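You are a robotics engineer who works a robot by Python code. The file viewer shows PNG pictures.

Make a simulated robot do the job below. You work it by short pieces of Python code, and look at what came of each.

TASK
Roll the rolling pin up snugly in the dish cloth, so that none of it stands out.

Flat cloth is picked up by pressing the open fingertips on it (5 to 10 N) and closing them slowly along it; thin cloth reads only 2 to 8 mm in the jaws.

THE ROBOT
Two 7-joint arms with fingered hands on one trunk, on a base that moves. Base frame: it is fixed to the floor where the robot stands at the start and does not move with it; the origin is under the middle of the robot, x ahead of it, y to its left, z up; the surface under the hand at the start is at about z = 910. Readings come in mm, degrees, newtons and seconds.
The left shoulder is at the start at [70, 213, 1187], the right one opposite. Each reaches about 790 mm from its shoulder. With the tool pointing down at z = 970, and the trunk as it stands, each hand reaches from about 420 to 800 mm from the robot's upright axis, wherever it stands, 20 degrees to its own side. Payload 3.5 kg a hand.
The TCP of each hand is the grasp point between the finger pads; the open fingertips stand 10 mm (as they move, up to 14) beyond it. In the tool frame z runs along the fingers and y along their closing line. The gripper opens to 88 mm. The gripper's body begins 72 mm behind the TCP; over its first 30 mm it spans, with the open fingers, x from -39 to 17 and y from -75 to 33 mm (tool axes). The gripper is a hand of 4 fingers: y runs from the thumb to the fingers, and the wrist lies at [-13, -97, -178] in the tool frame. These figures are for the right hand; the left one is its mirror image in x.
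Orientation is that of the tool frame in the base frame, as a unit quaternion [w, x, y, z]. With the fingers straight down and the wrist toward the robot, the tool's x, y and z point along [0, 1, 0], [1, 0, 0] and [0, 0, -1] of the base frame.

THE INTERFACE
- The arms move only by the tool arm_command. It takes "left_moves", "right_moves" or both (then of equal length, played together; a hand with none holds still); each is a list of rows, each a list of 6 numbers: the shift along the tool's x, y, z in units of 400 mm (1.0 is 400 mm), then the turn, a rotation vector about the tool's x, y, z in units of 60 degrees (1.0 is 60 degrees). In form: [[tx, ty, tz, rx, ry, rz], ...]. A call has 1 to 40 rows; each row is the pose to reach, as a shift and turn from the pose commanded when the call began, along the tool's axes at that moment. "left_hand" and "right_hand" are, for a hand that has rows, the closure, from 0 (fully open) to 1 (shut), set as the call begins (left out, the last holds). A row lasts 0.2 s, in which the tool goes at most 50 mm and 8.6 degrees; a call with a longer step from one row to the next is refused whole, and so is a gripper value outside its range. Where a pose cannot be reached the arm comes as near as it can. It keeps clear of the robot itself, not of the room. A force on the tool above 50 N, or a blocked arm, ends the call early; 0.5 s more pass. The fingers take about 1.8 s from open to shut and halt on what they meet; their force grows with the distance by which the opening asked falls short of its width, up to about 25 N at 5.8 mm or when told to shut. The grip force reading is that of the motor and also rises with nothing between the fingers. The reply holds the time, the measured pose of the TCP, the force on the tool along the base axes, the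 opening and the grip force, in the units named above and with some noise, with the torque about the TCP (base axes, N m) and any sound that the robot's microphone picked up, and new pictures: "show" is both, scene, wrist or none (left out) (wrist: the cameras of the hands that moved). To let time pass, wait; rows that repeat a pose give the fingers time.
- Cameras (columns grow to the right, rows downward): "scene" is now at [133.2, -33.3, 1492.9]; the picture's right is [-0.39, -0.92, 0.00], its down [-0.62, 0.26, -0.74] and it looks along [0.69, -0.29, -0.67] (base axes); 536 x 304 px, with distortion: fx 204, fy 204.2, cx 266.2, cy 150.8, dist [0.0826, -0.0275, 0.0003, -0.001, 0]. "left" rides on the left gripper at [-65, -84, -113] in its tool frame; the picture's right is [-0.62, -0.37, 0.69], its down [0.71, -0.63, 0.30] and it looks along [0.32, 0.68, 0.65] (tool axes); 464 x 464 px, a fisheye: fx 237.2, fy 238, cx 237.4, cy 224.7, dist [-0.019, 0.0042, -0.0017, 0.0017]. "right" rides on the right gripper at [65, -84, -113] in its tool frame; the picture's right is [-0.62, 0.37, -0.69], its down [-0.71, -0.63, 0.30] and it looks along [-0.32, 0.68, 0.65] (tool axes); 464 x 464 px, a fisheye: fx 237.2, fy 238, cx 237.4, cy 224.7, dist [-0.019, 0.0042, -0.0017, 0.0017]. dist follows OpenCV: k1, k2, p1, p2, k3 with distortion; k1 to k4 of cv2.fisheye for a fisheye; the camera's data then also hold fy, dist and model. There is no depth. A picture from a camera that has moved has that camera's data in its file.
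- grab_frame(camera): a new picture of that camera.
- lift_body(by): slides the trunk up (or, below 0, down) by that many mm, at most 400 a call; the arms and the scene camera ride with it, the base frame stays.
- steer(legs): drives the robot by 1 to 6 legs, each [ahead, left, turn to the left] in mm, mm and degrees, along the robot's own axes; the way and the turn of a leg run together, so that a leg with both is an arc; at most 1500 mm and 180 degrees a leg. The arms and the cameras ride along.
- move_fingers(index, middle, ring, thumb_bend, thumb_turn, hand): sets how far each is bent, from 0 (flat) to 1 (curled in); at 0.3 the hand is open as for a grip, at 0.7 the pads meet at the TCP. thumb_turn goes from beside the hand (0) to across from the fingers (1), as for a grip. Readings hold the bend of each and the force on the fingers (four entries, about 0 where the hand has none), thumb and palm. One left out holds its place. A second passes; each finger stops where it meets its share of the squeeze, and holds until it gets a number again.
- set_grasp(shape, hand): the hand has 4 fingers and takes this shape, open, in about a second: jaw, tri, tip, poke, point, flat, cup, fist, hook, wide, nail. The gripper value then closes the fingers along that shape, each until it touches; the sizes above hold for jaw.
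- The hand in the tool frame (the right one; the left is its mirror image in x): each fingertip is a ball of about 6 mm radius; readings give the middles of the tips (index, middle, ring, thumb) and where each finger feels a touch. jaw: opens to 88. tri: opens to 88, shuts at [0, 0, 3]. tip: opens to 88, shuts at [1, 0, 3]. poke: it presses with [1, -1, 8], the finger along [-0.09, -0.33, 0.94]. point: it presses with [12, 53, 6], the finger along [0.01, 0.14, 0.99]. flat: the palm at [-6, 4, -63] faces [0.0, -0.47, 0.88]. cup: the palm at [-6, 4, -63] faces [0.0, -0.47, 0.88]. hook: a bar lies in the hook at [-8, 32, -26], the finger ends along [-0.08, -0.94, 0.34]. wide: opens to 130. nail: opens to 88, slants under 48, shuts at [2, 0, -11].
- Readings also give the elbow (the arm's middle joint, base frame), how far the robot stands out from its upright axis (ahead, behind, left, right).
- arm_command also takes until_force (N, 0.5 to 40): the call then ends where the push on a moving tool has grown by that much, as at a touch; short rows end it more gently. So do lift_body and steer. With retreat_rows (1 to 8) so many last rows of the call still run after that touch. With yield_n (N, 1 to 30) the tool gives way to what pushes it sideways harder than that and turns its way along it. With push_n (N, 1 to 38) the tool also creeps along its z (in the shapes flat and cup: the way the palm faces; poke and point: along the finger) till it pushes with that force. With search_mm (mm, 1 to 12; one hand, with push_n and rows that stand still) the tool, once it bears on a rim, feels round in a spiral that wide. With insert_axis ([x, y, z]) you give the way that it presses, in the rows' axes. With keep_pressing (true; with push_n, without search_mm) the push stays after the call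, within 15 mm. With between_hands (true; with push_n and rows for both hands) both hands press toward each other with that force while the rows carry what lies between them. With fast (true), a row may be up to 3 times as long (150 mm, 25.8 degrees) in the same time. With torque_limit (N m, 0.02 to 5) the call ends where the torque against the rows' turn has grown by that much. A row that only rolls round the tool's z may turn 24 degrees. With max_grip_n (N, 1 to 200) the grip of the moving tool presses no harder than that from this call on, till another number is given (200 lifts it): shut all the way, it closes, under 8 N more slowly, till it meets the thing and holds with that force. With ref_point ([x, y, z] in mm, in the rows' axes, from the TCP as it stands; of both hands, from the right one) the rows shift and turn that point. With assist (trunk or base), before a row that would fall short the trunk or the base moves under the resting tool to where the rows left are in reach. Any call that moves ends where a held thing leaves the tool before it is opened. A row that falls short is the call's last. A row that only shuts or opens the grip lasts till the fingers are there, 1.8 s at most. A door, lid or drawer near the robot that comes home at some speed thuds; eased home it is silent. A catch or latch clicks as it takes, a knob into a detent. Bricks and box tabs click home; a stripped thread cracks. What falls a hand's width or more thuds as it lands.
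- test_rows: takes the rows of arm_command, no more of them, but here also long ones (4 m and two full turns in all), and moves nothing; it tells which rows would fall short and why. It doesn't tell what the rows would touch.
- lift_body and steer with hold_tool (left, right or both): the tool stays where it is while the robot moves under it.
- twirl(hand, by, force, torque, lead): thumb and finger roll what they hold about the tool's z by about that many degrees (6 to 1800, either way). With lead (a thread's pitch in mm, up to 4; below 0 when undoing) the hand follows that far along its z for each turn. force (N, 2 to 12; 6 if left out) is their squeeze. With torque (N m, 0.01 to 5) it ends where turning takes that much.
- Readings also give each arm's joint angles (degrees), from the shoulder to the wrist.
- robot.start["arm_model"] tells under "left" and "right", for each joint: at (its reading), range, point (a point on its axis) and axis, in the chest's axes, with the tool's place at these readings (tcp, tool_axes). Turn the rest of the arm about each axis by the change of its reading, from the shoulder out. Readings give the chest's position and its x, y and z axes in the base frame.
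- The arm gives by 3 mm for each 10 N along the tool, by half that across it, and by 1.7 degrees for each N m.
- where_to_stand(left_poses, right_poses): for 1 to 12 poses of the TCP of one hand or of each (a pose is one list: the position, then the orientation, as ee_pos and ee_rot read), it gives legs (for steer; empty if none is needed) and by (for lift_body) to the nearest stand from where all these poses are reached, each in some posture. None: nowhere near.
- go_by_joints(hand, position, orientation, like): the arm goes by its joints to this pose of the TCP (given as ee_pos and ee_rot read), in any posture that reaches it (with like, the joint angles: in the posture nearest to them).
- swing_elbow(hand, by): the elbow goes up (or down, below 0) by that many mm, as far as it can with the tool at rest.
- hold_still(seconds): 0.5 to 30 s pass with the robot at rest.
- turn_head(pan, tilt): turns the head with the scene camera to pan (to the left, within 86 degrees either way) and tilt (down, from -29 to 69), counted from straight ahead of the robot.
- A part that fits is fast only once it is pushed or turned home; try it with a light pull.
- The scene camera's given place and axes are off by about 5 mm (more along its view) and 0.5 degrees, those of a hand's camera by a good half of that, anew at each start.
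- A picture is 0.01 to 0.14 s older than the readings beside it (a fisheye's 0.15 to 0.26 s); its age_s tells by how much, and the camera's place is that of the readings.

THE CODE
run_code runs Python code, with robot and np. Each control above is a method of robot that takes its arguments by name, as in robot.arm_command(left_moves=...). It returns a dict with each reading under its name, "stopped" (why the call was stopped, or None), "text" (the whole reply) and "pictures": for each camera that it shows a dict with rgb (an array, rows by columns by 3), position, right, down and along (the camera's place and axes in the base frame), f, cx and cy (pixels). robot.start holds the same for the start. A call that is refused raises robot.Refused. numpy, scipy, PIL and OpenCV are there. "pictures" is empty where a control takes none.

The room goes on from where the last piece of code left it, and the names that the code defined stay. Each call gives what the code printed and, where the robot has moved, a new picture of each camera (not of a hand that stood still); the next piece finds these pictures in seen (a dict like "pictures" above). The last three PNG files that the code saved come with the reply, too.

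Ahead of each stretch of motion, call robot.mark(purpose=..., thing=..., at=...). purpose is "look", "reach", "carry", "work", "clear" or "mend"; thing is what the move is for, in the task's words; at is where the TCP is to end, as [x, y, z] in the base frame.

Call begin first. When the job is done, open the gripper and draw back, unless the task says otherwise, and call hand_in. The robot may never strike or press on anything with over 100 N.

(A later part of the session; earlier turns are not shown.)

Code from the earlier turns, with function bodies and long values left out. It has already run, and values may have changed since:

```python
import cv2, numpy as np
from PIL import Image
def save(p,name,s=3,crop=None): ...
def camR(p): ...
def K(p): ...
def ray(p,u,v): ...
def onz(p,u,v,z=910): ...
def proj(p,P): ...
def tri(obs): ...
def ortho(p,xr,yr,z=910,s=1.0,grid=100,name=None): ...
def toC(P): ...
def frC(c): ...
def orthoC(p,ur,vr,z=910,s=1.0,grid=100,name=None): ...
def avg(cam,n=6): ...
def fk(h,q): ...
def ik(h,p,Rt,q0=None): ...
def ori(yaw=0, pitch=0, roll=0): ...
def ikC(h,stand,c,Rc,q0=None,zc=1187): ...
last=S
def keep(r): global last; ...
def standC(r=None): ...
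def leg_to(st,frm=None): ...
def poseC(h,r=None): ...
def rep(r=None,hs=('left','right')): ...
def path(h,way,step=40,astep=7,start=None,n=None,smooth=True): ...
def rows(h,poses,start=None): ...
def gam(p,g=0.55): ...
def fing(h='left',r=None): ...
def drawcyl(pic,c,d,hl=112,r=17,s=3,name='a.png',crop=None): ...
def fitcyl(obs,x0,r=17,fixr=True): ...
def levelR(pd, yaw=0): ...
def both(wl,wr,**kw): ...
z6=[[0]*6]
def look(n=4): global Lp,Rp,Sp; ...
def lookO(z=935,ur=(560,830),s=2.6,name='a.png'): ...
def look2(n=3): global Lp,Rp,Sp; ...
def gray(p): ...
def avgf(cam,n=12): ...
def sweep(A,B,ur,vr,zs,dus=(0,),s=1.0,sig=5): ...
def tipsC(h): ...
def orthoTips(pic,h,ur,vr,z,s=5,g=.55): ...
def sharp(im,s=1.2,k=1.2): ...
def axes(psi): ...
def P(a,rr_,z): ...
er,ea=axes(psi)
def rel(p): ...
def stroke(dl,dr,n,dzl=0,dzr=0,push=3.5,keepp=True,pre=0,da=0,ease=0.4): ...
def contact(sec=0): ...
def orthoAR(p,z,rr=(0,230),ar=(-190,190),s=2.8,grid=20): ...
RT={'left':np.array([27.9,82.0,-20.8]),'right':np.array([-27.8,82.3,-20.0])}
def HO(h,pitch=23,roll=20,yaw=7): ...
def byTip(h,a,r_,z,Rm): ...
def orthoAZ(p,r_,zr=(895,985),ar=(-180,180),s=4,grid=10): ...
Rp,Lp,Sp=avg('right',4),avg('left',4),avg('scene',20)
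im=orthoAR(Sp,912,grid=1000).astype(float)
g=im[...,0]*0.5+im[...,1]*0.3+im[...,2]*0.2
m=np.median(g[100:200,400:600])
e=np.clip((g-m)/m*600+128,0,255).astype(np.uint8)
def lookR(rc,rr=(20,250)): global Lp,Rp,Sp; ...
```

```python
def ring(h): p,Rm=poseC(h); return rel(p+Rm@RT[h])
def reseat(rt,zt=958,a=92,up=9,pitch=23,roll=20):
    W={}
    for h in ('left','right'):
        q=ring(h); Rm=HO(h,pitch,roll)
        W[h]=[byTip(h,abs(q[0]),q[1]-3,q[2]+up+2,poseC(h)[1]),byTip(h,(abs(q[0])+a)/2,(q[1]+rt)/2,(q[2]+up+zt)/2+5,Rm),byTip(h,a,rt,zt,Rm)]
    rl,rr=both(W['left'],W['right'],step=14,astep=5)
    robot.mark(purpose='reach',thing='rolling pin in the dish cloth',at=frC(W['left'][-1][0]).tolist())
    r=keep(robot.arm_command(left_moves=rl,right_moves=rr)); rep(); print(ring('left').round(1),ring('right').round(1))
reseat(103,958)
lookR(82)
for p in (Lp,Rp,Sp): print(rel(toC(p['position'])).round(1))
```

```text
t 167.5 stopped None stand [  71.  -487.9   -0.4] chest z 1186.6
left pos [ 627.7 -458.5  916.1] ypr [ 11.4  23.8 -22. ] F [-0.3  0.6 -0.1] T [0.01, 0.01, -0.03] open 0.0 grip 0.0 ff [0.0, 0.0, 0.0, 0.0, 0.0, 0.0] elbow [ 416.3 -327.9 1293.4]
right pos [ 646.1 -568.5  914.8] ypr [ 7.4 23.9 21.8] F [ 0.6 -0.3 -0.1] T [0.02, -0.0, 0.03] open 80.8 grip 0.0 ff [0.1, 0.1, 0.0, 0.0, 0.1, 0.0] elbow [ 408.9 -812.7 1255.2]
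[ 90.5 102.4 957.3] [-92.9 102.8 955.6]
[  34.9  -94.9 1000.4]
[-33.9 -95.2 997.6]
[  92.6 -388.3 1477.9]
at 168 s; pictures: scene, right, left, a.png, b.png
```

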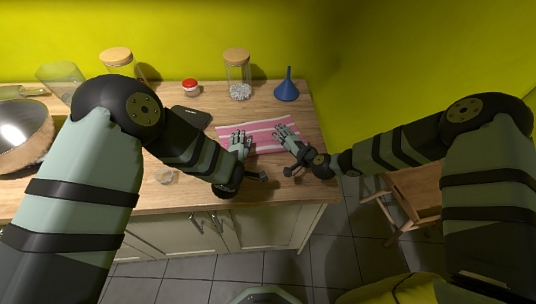

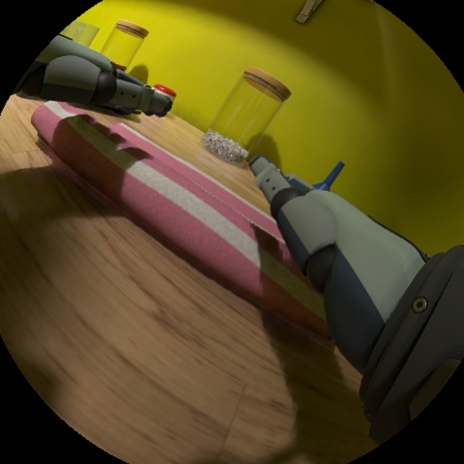

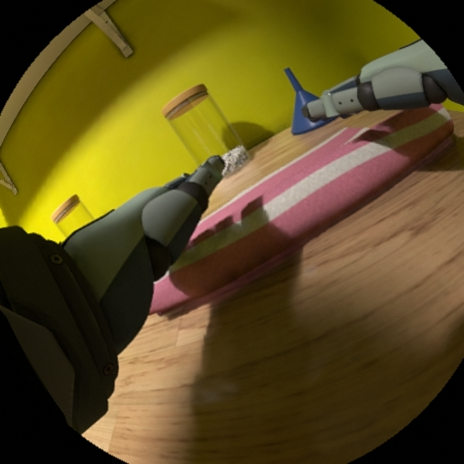

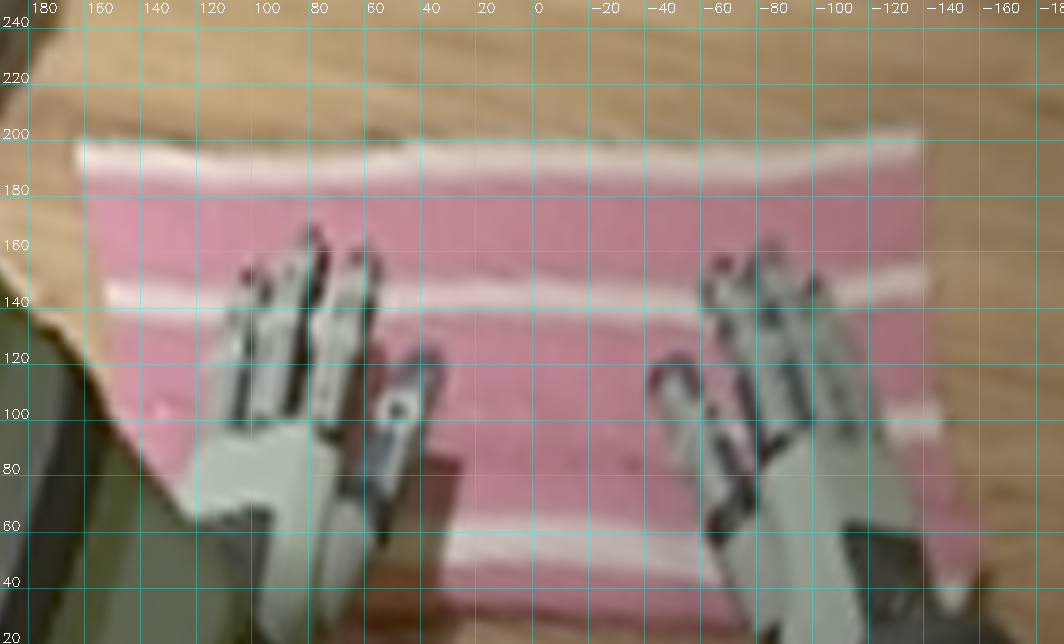

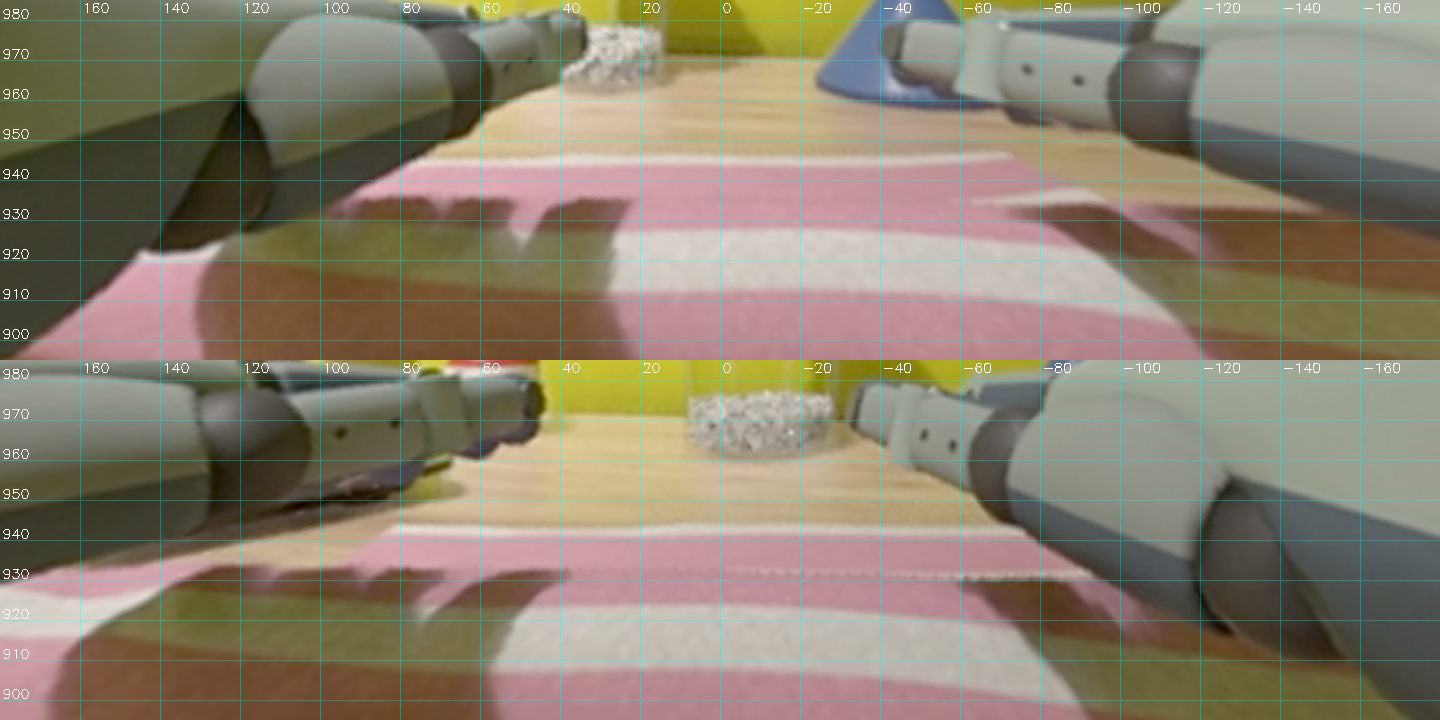

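```python
wl=[byTip('left',92,84,957,HO('left')),byTip('left',92,70,948.5,HO('left'))]
wr=[byTip('right',92,80,957,HO('right')),byTip('right',92,65,948.5,HO('right'))]
rl,rr=both(wl,wr,step=12,astep=5)
robot.mark(purpose='mend',thing='rolling pin in the dish cloth',at=frC(wl[-1][0]).tolist())
r=keep(robot.arm_command(left_moves=rl,right_moves=rr)); print(ring('left').round(1),ring('right').round(1)); contact()
robot.mark(purpose='work',thing='rolling pin in the dish cloth',at=frC(poseC('left')[0]+80*er+[0,0,-14]).tolist())
r=stroke(80,84,20,dzl=-9,dzr=-9,push=5,pre=4,ease=0.3); contact()
for h in ('left','right'): print(ring(h).round(1), last[h+'_fingertips'])
lookR(90)
for p in (Lp,Rp,Sp): print(rel(toC(p['position'])).round(1))
```

```text
[ 93.2  71.6 949.8] [-90.5  63.9 947.9]
left tcp [ 57.6   1.4 908.1] F(a,r,z) [ 0.1  0.1 -0.5] f~ 118.0 a~ 8.0 [0.0, 0.0, 0.1, 0.0, 0.1, 0.0] 
right tcp [-55.2  -7.1 907.2] F(a,r,z) [-0.1 -0.3 -0.6] f~ -150.0 a~ -31.0 [0.0, 0.0, 0.0, 0.0, 0.1, 0.0] 
t 174.5 stopped None stand [  71.  -487.9   -0.4] chest z 1186.5
left pos [ 674.3 -449.7  892. ] ypr [ 11.1  24.3 -21.4] F [0.5 0.5 5.2] T [0.11, -0.0, -0.02] open 0.0 grip 0.0 ff [0.0, 0.0, 0.4, 0.0, 0.1, 0.0] elbow [ 422.9 -334.1 1270.9]
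right pos [ 691.1 -557.9  898.3] ypr [ 8.2 24.  21.5] F [0.9 0.2 5.3] T [-0.22, -0.03, 0.07] open 80.8 grip 0.0 ff [0.0, 0.0, 0.2, 0.0, 0.0, 0.0] elbow [ 422.8 -788.4 1236.7]
left tcp [ 55.4  79.5 892. ] F(a,r,z) [0.4 0.6 5.2] f~ 10.0 a~ 25.0 [0.0, 0.0, 0.4, 0.0, 0.1, 0.0] 
right tcp [-54.   78.3 898.3] F(a,r,z) [0.1 0.9 5.3] f~ 8.0 a~ -42.0 [0.0, 0.0, 0.2, 0.0, 0.0, 0.0] 
[ 91.  149.5 934.1] [[-9.9, 81.5, -20.5], [9.0, 88.7, -16.0], [26.7, 80.0, -17.0], [-34.3, 47.5, -40.1]]
[-88.8 149.3 939.5] [[9.7, 80.3, -20.2], [-9.0, 89.4, -16.5], [-27.4, 81.1, -19.2], [33.7, 47.8, -39.5]]
[ 35.1 -47.9 974.5]
[-32.5 -49.8 983.1]
[  93.4 -389.7 1478. ]
at 175 s; pictures: scene, right, left, a.png, b.png
```

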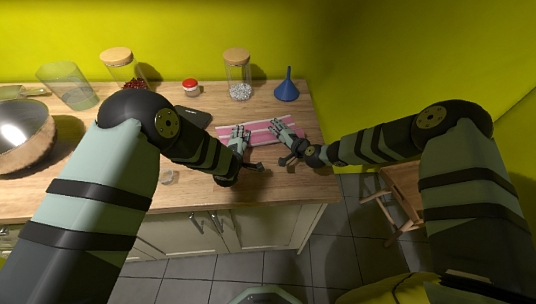

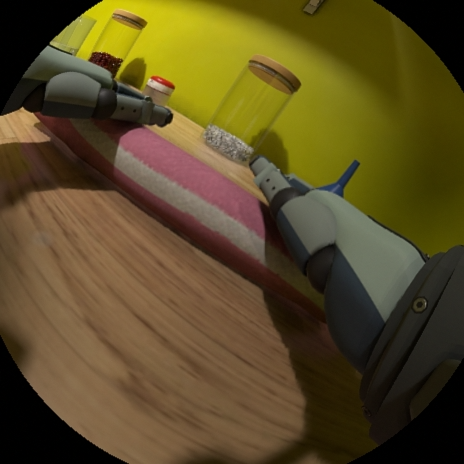

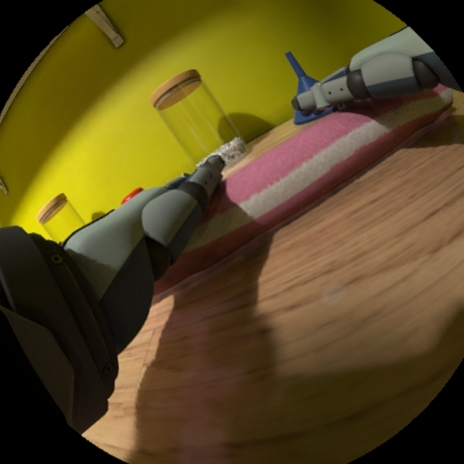

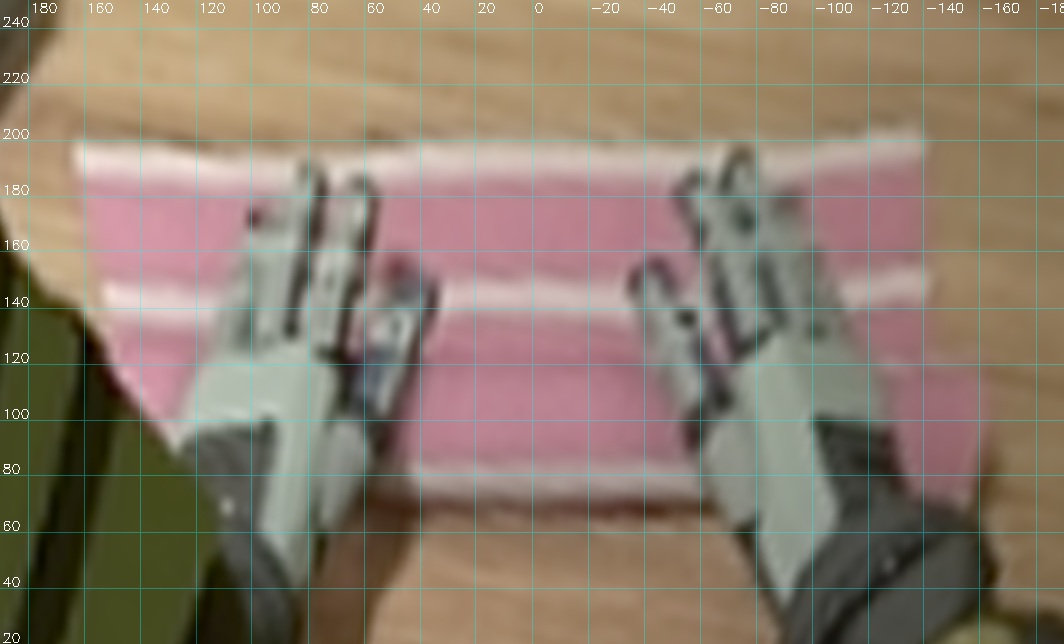

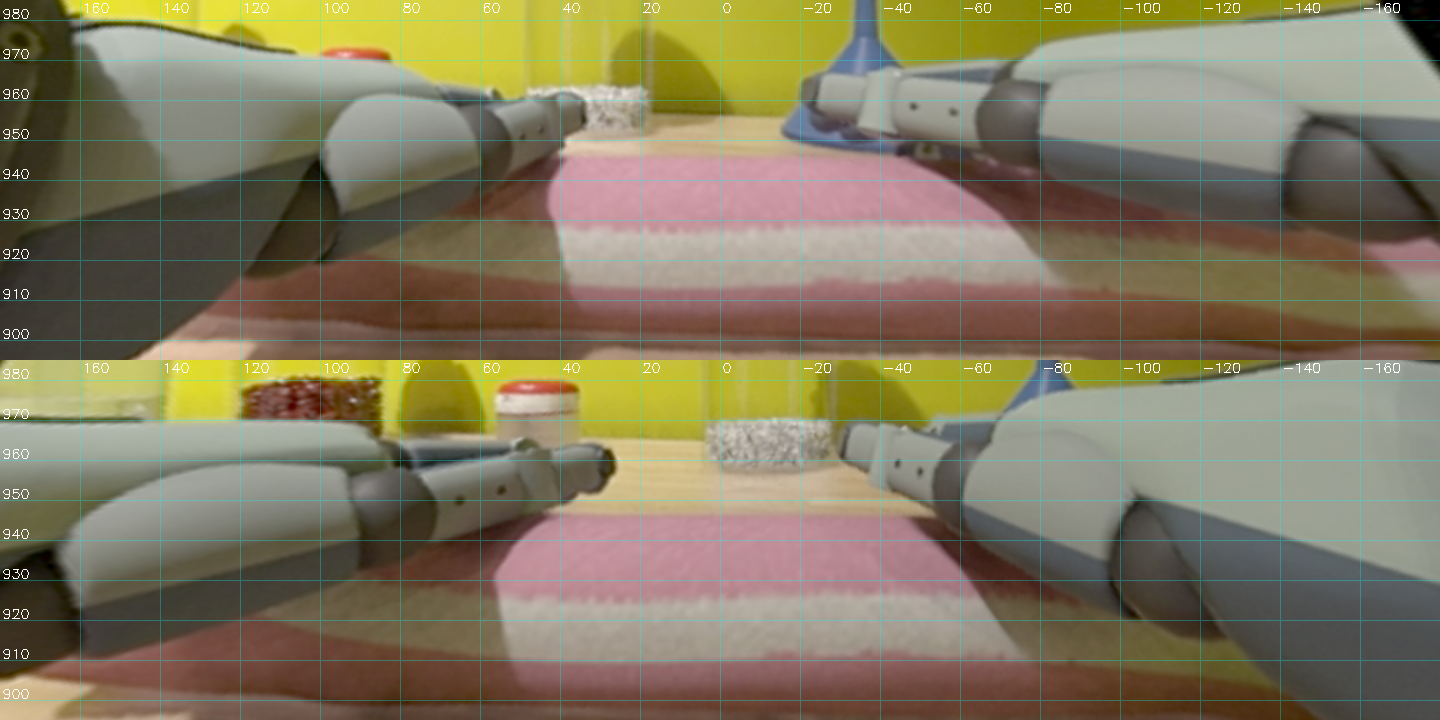

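```python
pics=[k for k,v in globals().items() if isinstance(v,dict) and 'rgb' in v]
print(pics)
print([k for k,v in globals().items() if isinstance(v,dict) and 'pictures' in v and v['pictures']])
import glob,os
print([(f,int(os.path.getmtime(f))%100000) for f in glob.glob('*.png')])
S0=robot.start['pictures']['scene']
Image.fromarray(S0['rgb']).resize((536*3,304*3),Image.BICUBIC).save('a.png')
```

```text
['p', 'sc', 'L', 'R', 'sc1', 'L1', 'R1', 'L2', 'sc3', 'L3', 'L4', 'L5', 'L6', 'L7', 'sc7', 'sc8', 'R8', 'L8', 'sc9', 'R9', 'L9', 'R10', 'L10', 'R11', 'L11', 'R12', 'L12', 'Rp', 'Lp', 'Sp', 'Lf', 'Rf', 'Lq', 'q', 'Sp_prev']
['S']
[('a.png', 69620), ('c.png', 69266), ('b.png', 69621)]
at 175 s; pictures: a.png
```

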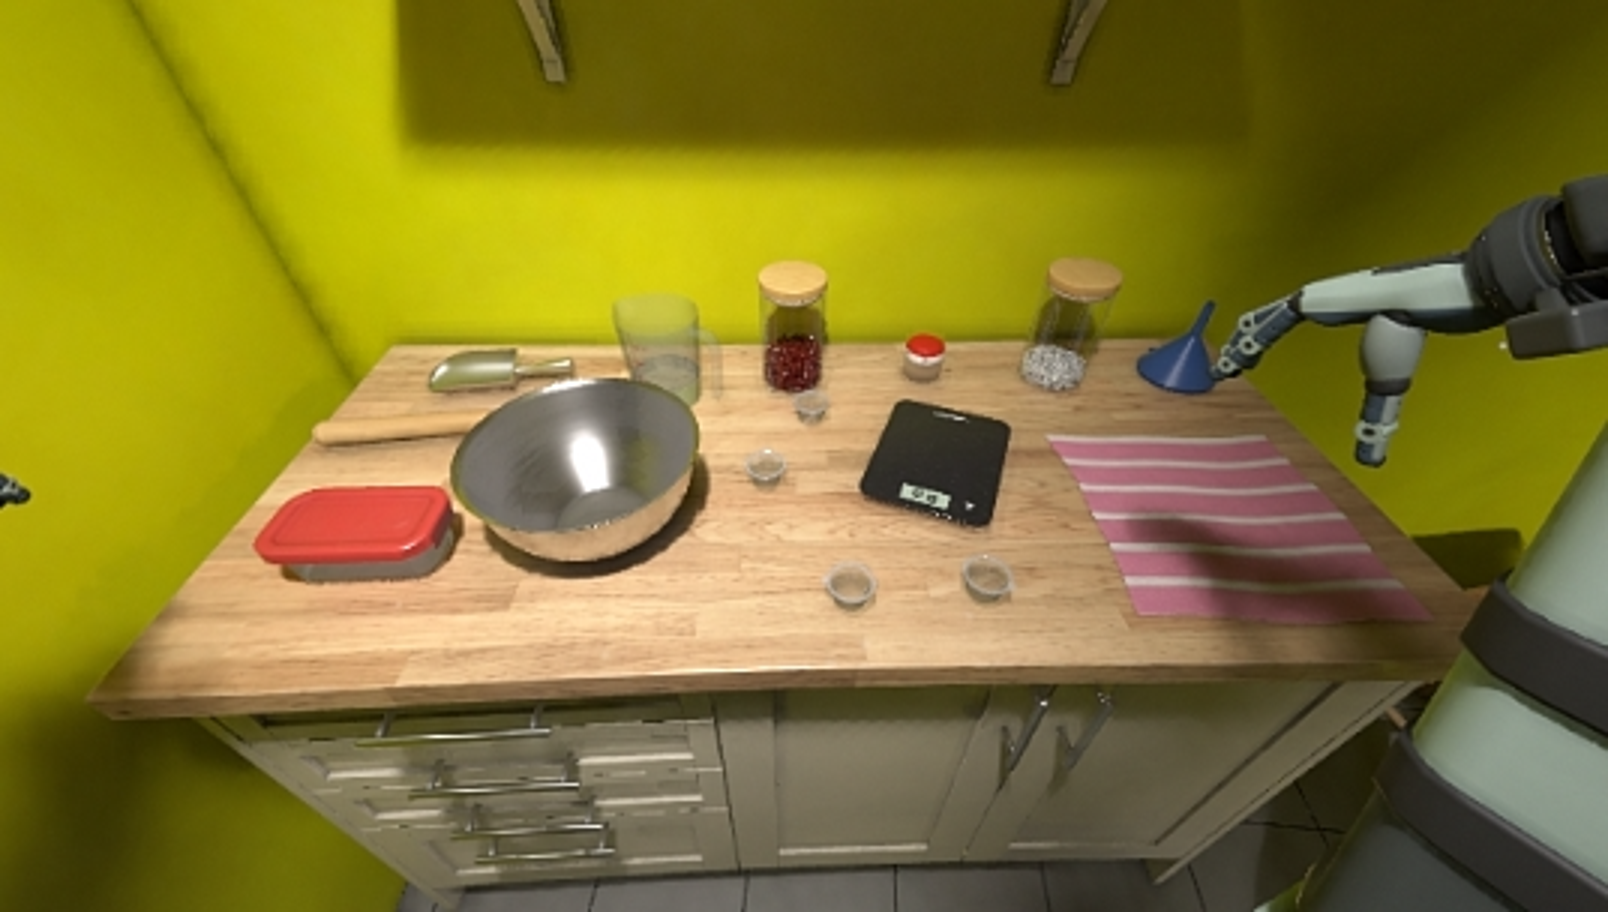

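```python
names=['L2','L3','L5','R8','L8','R9','L9','R10','L10','R11','L11','R12']
ims=[gam(globals()[n],.6)['rgb'] for n in names]
for n,im in zip(names,ims): cv2.putText(im,n,(5,20),0,0.7,(255,255,255),2)
Image.fromarray(np.vstack([np.hstack(ims[i:i+4]) for i in (0,4,8)])).save('a.png')
```

```text
at 175 s; pictures: a.png
```

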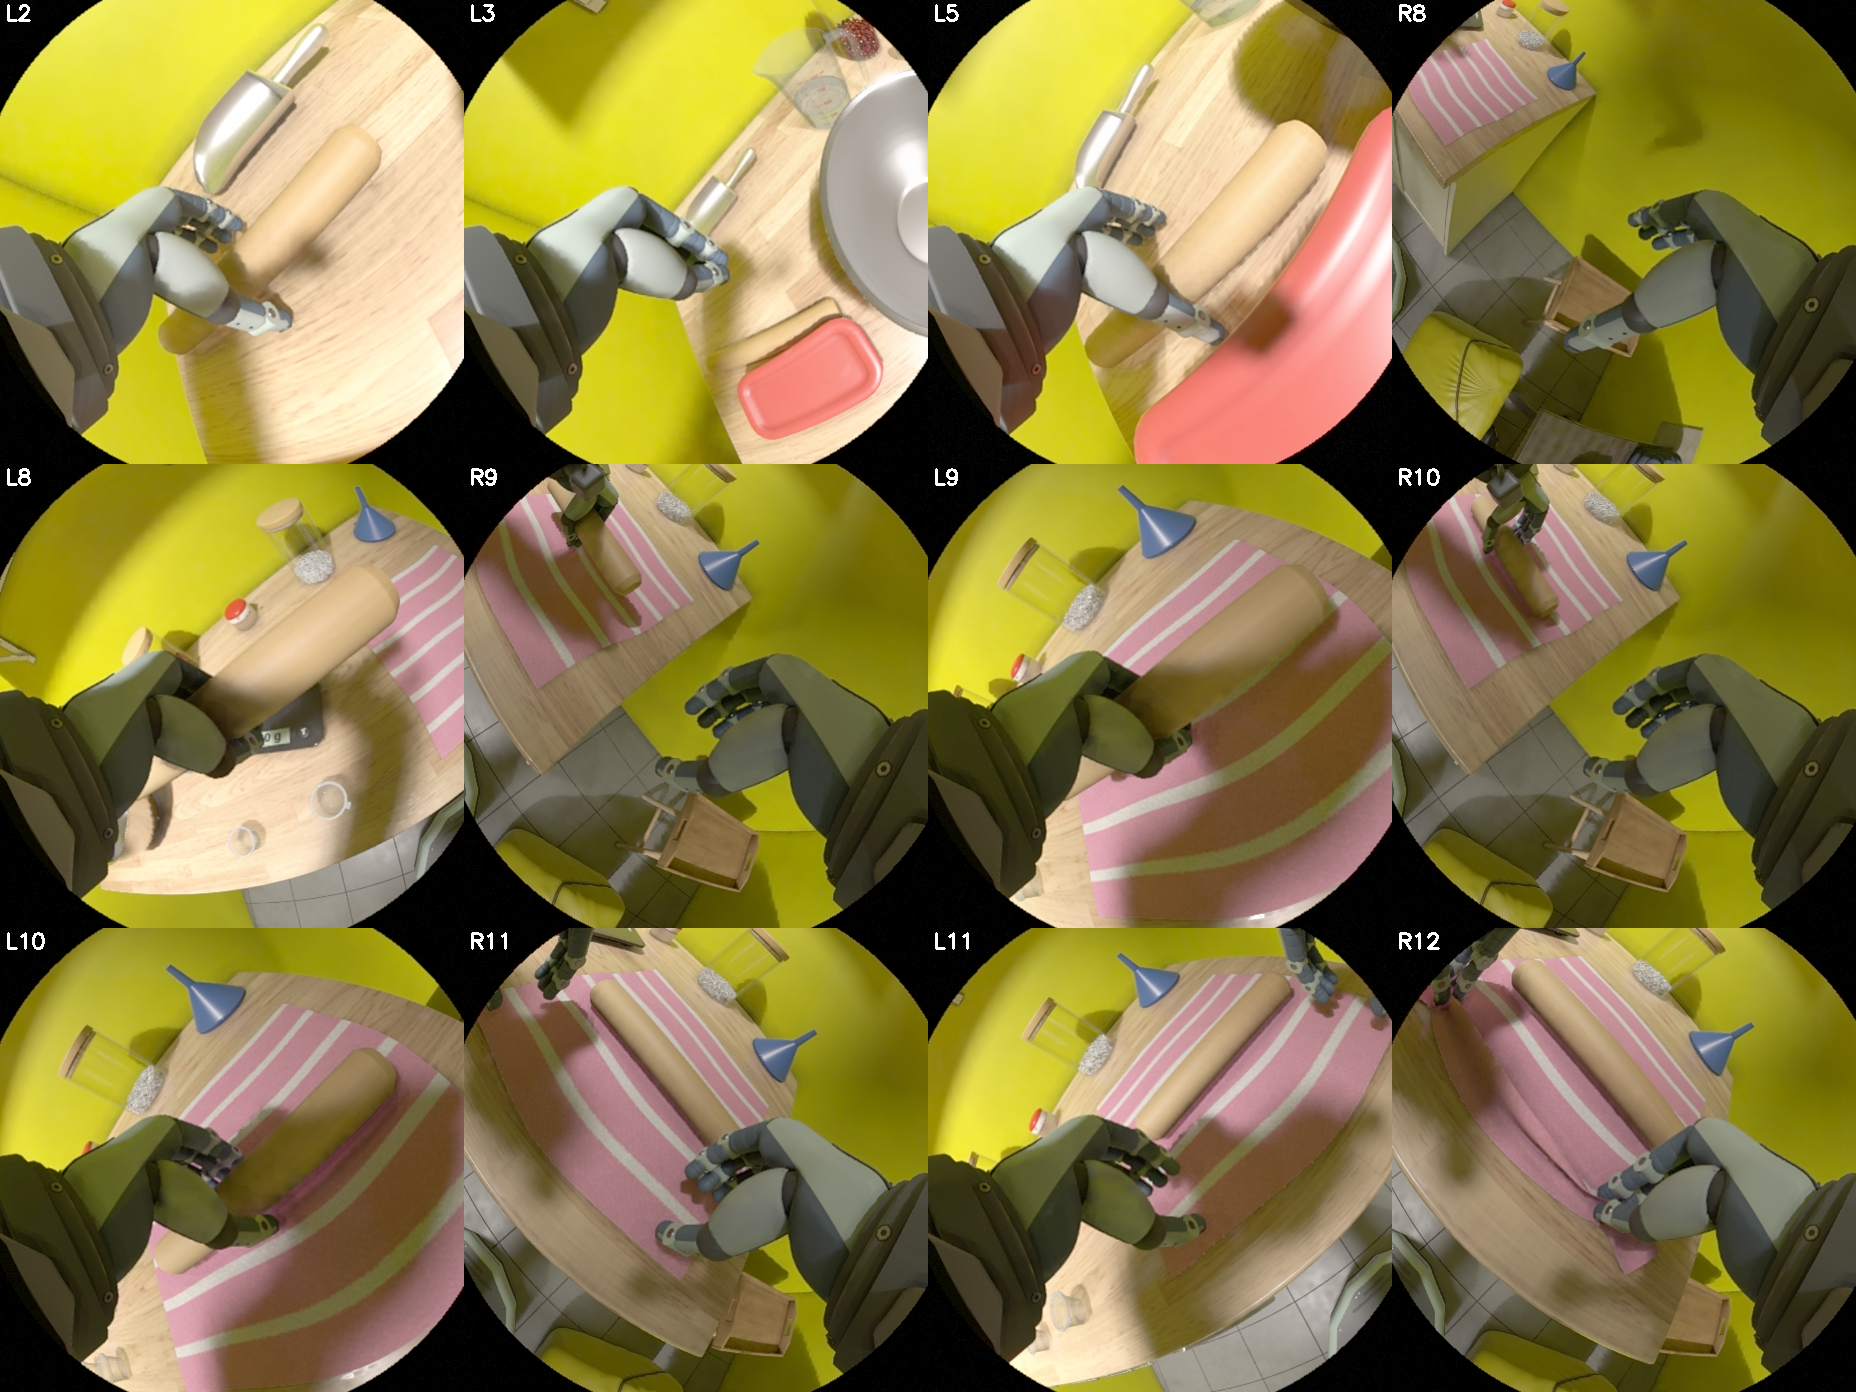

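```python
def reseat1(h,a,rt,zt=949,up=10,push=4,npress=4,pitch=23,roll=20):
    q=ring(h); Rm=HO(h,pitch,roll); a0=abs(q[0])
    w=[byTip(h,a0,q[1]-3,q[2]+up+2,poseC(h)[1]),byTip(h,(a0+a)/2,(q[1]+rt)/2,max((q[2]+up+zt)/2+7,zt+6),Rm),byTip(h,a,rt+4,zt+7,Rm),byTip(h,a,rt,zt,Rm)]
    rs=rows(h,path(h,w,step=16,astep=5))
    robot.mark(purpose='reach',thing='rolling pin in the dish cloth',at=frC(w[-1][0]).tolist())
    r=keep(robot.arm_command(**{h+'_moves':rs})); print(len(rs),h,'ring',ring(h).round(1),r['stopped']); contact()
    r=keep(robot.arm_command(**{h+'_moves':z6*npress},push_n=push,keep_pressing=True)); print('ring',ring(h).round(1),r['stopped']); contact()
    print([l for l in r['text'].split('\n') if 'pressing' in l or 'mean' in l])
reseat1('right',102,104,949.5)
lookR(85)
```

```text
6 right ring [-103.   103.2  946.7] None
left tcp [ 54.1  80.  892.3] F(a,r,z) [ 0.5 -0.3  6.1] f~ 6.0 a~ 22.0 [0.0, 0.0, 0.0, 0.0, 0.0, 0.0] 
right tcp [-66.8  32.5 906.2] F(a,r,z) [ 0.5 -0.4  1.5] f~ 43.0 a~ -31.0 [0.1, 0.0, 0.0, 0.1, 0.1, 0.0] 
ring [-102.3  103.2  946.8] None
left tcp [ 54.4  79.8 892.3] F(a,r,z) [ 0.9 -0.1  5. ] f~ 5.0 a~ 29.0 [0.0, 0.1, 0.4, 0.0, 0.0, 0.1] 
right tcp [-66.3  32.5 906. ] F(a,r,z) [-0.8 -0.   3.5] f~ 42.0 a~ -33.0 [0.0, 0.0, 0.0, 0.1, 0.0, 0.1] 
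['left_mean force: [-0.48, -0.23, 5.16]', 'left_still pressing with: 5', 'right_mean force: [0.82, -0.35, 2.91]', 'right_still pressing with: 4']
at 178 s; pictures: scene, right, a.png, b.png
```

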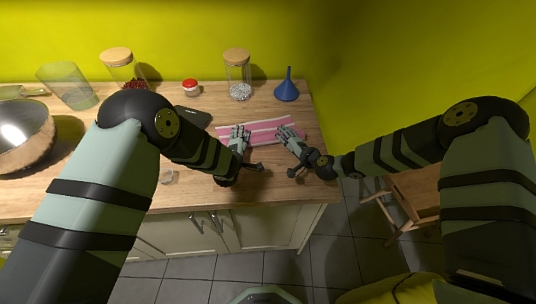

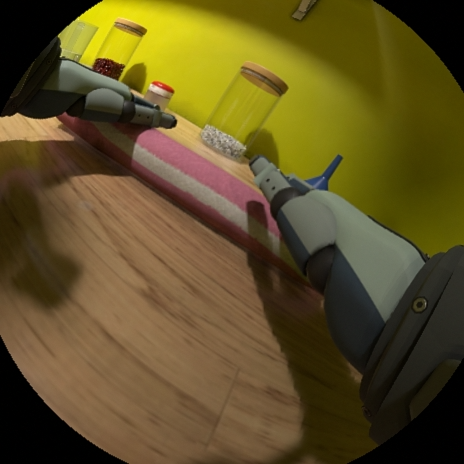

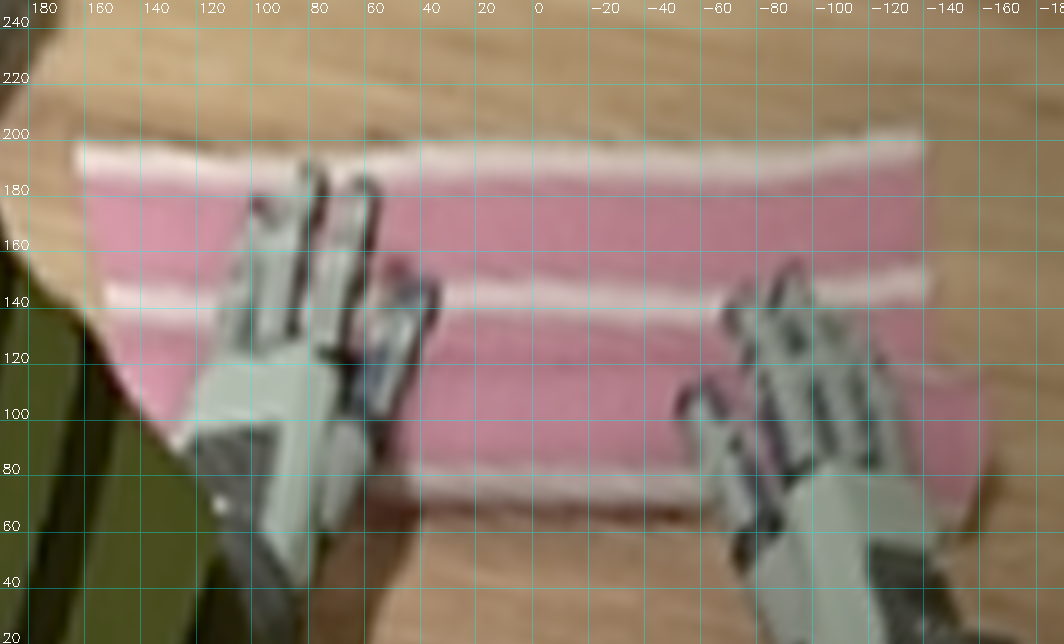

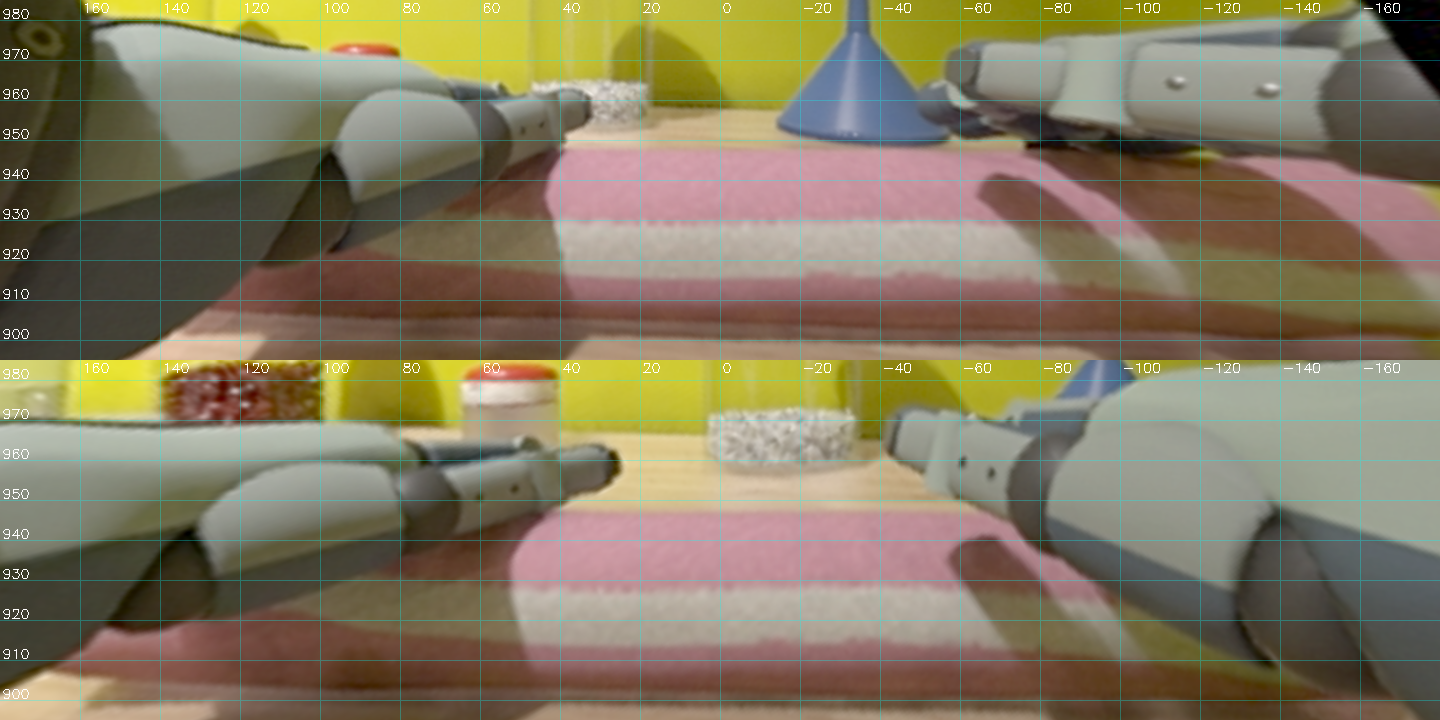

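```python
reseat1('left',78,104,950.5)
lookR(85)
```

```text
6 left ring [ 77.4 104.6 948.6] None
left tcp [ 41.4  34.5 907.1] F(a,r,z) [0.2 0.4 1.9] f~ 36.0 a~ 37.0 [0.0, 0.0, 0.1, 0.0, 0.0, 0.0] 
right tcp [-65.2  33.5 906.3] F(a,r,z) [-0.7  0.2  3.9] f~ 57.0 a~ -53.0 [0.0, 0.0, 0.0, 0.0, 0.0, 0.0] 
ring [ 77.1 103.5 948. ] None
left tcp [ 41.2  33.5 906.2] F(a,r,z) [0.6 0.4 3.2] f~ 66.0 a~ 47.0 [0.0, 0.1, 0.1, 0.0, 0.1, 0.0] 
right tcp [-67.4  34.4 908.8] F(a,r,z) [-2.4  0.9  8.8] f~ 45.0 a~ -43.0 [0.1, 0.0, 0.2, 0.0, 0.0, 0.0] 
['left_mean force: [0.74, 0.34, 3.07]', 'left_still pressing with: 4', 'right_mean force: [0.04, -1.13, 5.5]', 'right_still pressing with: 4']
at 181 s; pictures: scene, left, a.png, b.png
```

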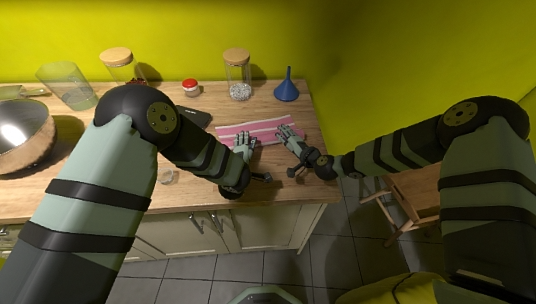

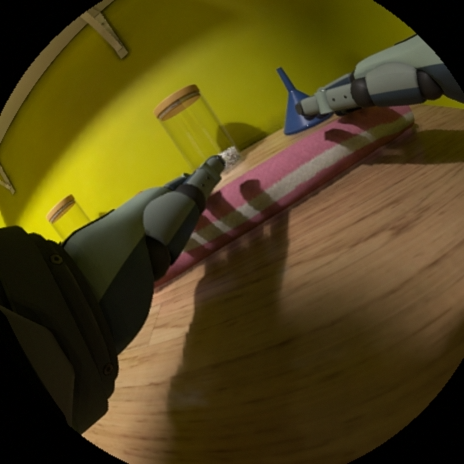

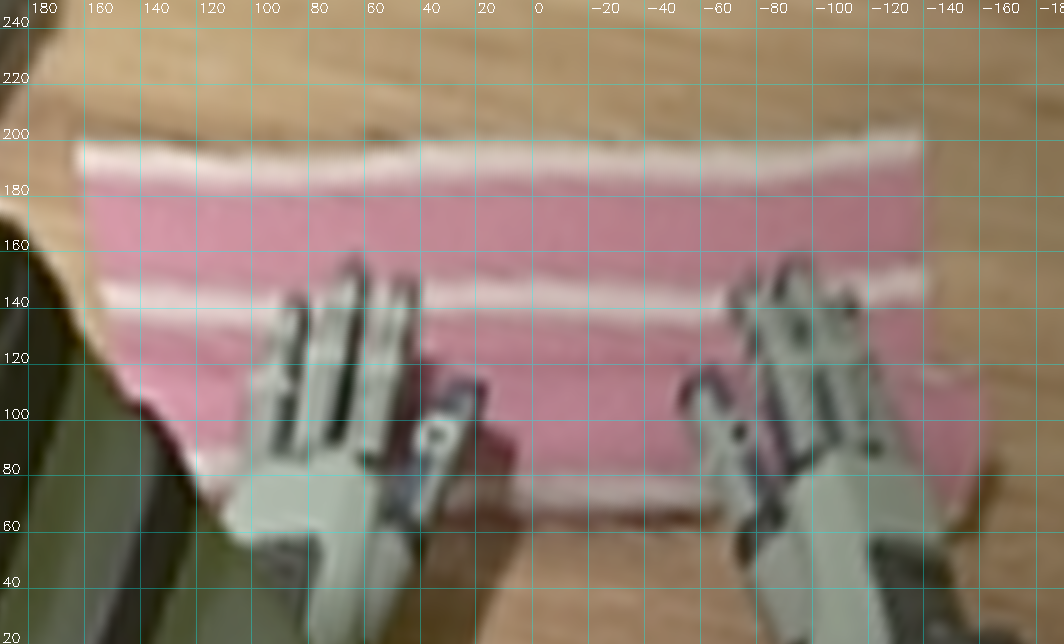

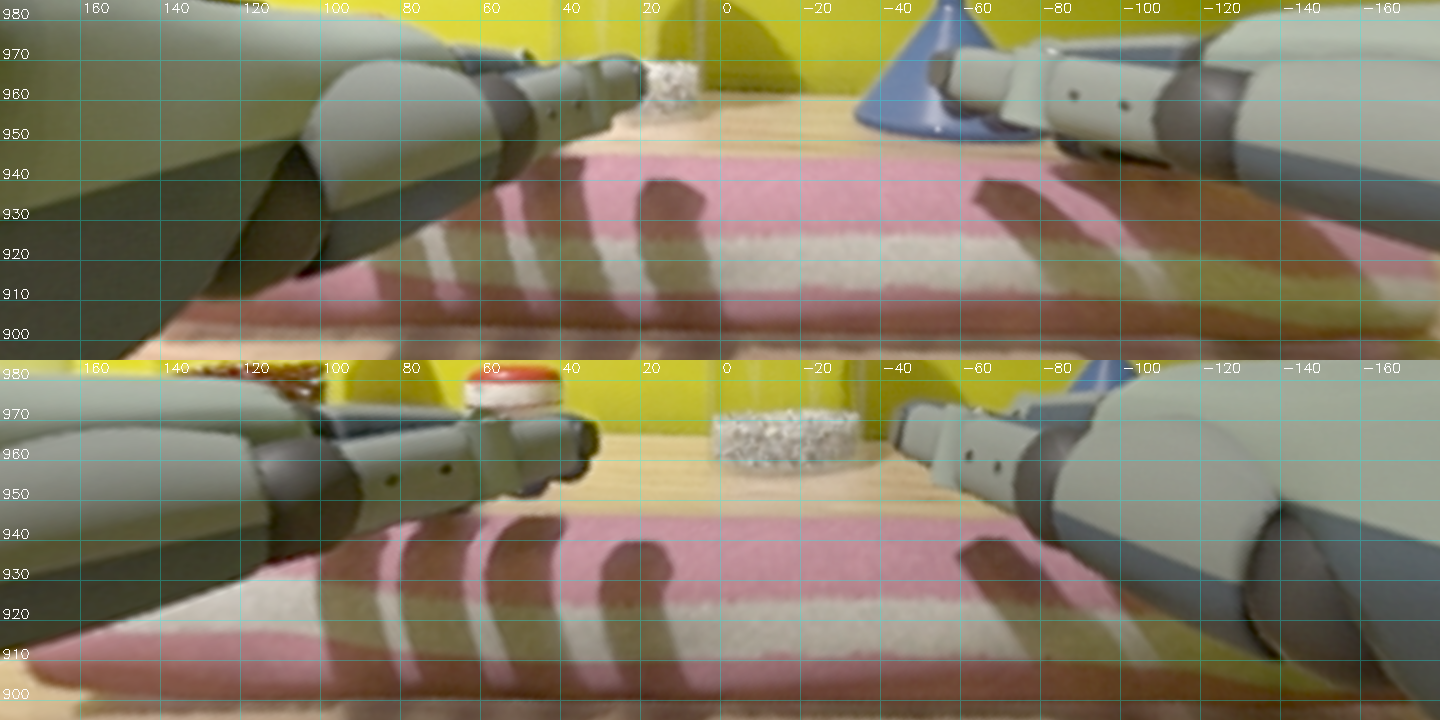

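```python
robot.mark(purpose='work',thing='rolling pin in the dish cloth',at=frC(poseC('left')[0]+82*er+[0,0,-8]).tolist())
r=stroke(82,84,18,dzl=-8,dzr=-8,push=4.5,pre=0,ease=0.3); contact()
for h in ('left','right'): print(ring(h).round(1), last[h+'_fingertips'])
lookR(122,rr=(40,270))
for p in (Lp,Rp,Sp): print(rel(toC(p['position'])).round(1))
```

```text
t 185.0 stopped None stand [  71.  -487.9   -0.4] chest z 1186.4
left pos [ 711.8 -457.2  896.4] ypr [ 11.2  23.8 -21.8] F [1.2 0.7 3.1] T [0.07, 0.03, -0.03] open 0.0 grip 0.1 ff [0.0, 0.1, 0.0, 0.0, 0.1, 0.0] elbow [ 423.5 -338.2 1262.6]
right pos [ 732.  -563.9  896.4] ypr [ 7.7 24.  22.2] F [ 1.2 -1.5  7.2] T [-0.22, -0.03, 0.05] open 80.8 grip 0.1 ff [0.1, 0.0, 0.5, 0.0, 0.0, 0.0] elbow [ 427.4 -776.1 1221.9]
left tcp [ 41.9 115.3 896.4] F(a,r,z) [0.5 1.3 3.1] f~ 18.0 a~ 33.0 [0.0, 0.1, 0.0, 0.0, 0.1, 0.0] 
right tcp [-66.8 117.6 896.4] F(a,r,z) [-1.6  0.9  7.2] f~ 6.0 a~ -43.0 [0.1, 0.0, 0.5, 0.0, 0.0, 0.0] 
[ 77.6 185.7 937.7] [[-9.9, 81.5, -20.5], [9.7, 88.4, -16.3], [27.5, 83.4, -20.7], [-33.9, 48.4, -38.9]]
[-102.3  188.5  937.2] [[9.7, 80.3, -20.2], [-9.0, 89.4, -16.5], [-27.3, 81.9, -20.2], [33.7, 47.8, -39.5]]
[ 21.8 -13.7 980.8]
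[-43.3 -11.4 981.2]
[  93.1 -389.  1478.1]
at 185 s; pictures: scene, right, left, a.png, b.png
```

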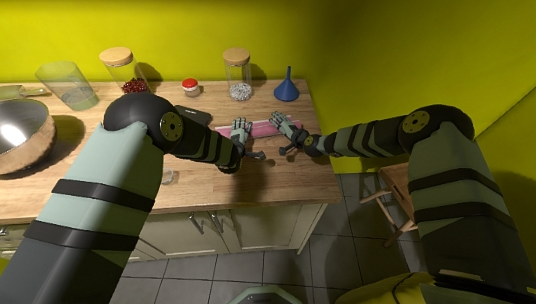

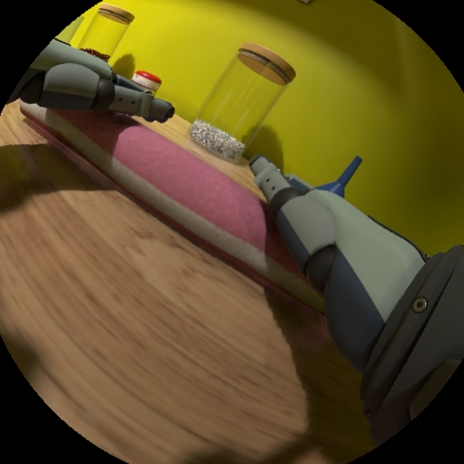

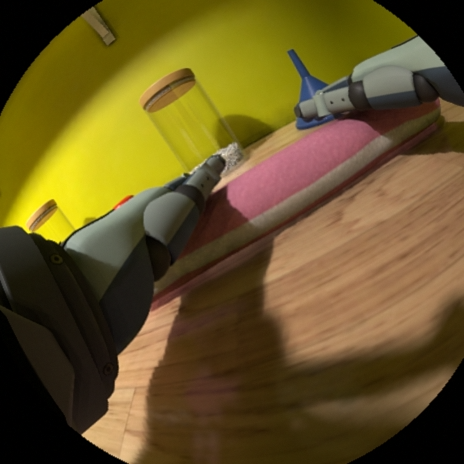

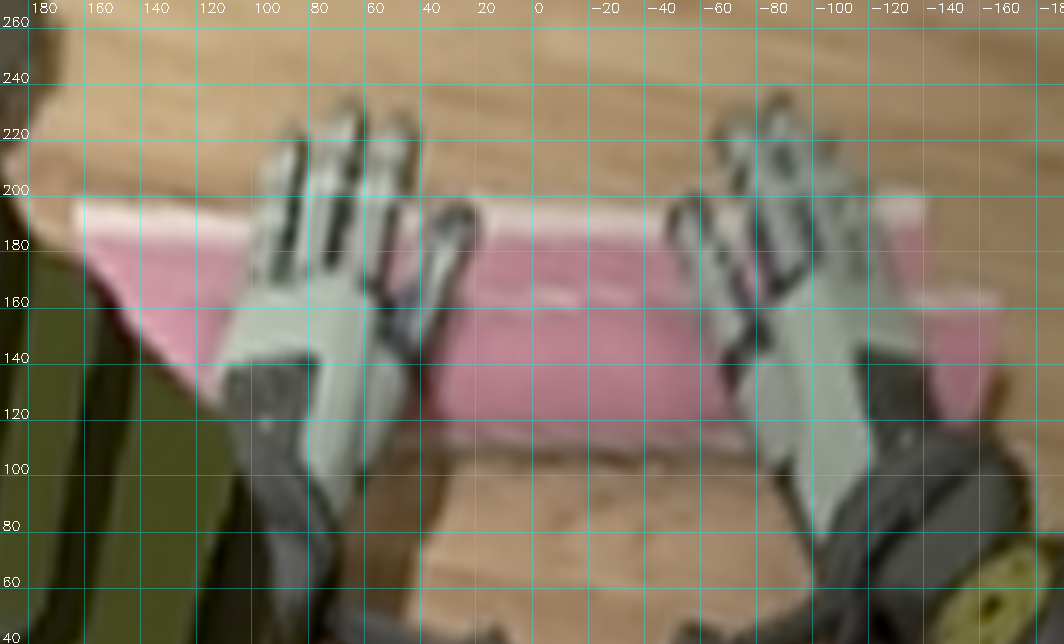

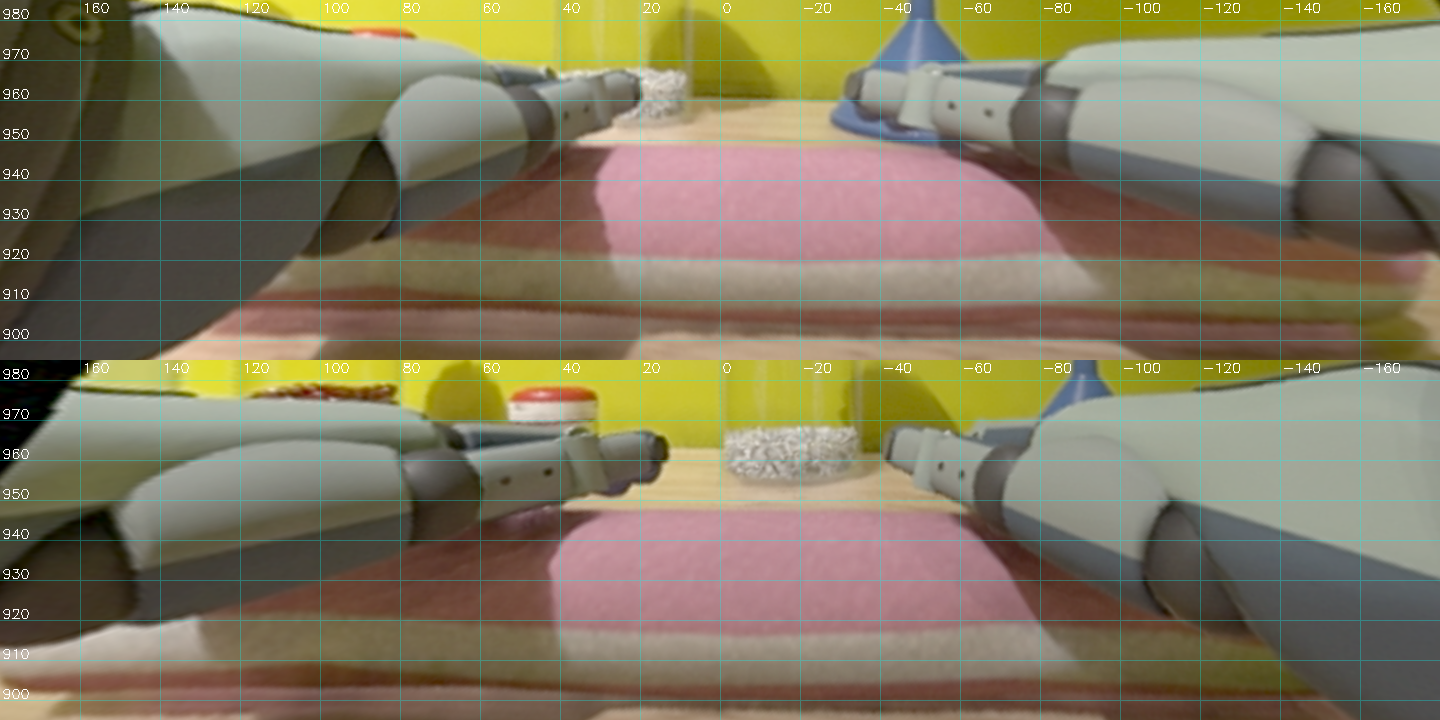

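```python
reseat1('right',100,143,952,npress=3)
reseat1('left',78,142,951.5,npress=3)
lookR(122,rr=(40,270))
```

```text
6 right ring [-98.2 142.2 949.7] None
left tcp [ 40.5 115.4 894.6] F(a,r,z) [1.3 0.9 3.4] f~ 4.0 a~ 51.0 [0.0, 0.0, 0.2, 0.0, 0.0, 0.1] 
right tcp [-62.9  71.  909.3] F(a,r,z) [-0.4 -0.2 -0.1] f~ -87.0 a~ -174.0 [0.0, 0.0, 0.1, 0.0, 0.1, 0.0] 
ring [-96.8 142.4 947.3] None
left tcp [ 40.9 115.1 893. ] F(a,r,z) [1.  0.1 4.1] f~ -2.0 a~ 30.0 [0.0, 0.0, 0.1, 0.0, 0.1, 0.0] 
right tcp [-61.6  71.2 906.7] F(a,r,z) [0.9 0.6 2.8] f~ 55.0 a~ -14.0 [0.0, 0.1, 0.1, 0.0, 0.1, 0.0] 
['left_mean force: [1.01, 0.77, 3.41]', 'left_still pressing with: 4.5', 'right_mean force: [0.07, -0.18, 1.48]', 'right_still pressing with: 4']
6 left ring [ 77.1 143.  950. ] None
left tcp [ 41.   72.6 909. ] F(a,r,z) [ 0.3  0.6 -0.4] f~ 134.0 a~ -39.0 [0.1, 0.0, 0.0, 0.0, 0.1, 0.1] 
right tcp [-60.9  72.3 906.9] F(a,r,z) [-0.7  0.6  3.8] f~ 73.0 a~ -45.0 [0.0, 0.0, 0.1, 0.1, 0.0, 0.0] 
ring [ 76.2 141.8 946.1] None
left tcp [ 40.2  71.6 904.8] F(a,r,z) [1.6 0.5 1.6] f~ 55.0 a~ 49.0 [0.1, 0.0, 0.1, 0.0, 0.0, 0.1] 
right tcp [-61.9  70.1 907.1] F(a,r,z) [-0.6  1.1  4.5] f~ 60.0 a~ -36.0 [0.1, 0.0, 0.0, 0.0, 0.1, 0.1] 
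['left_mean force: [0.23, 0.49, 0.52]', 'left_still pressing with: 4', 'right_mean force: [0.69, -0.8, 3.93]', 'right_still pressing with: 4']
at 191 s; pictures: scene, right, left, a.png, b.png
```

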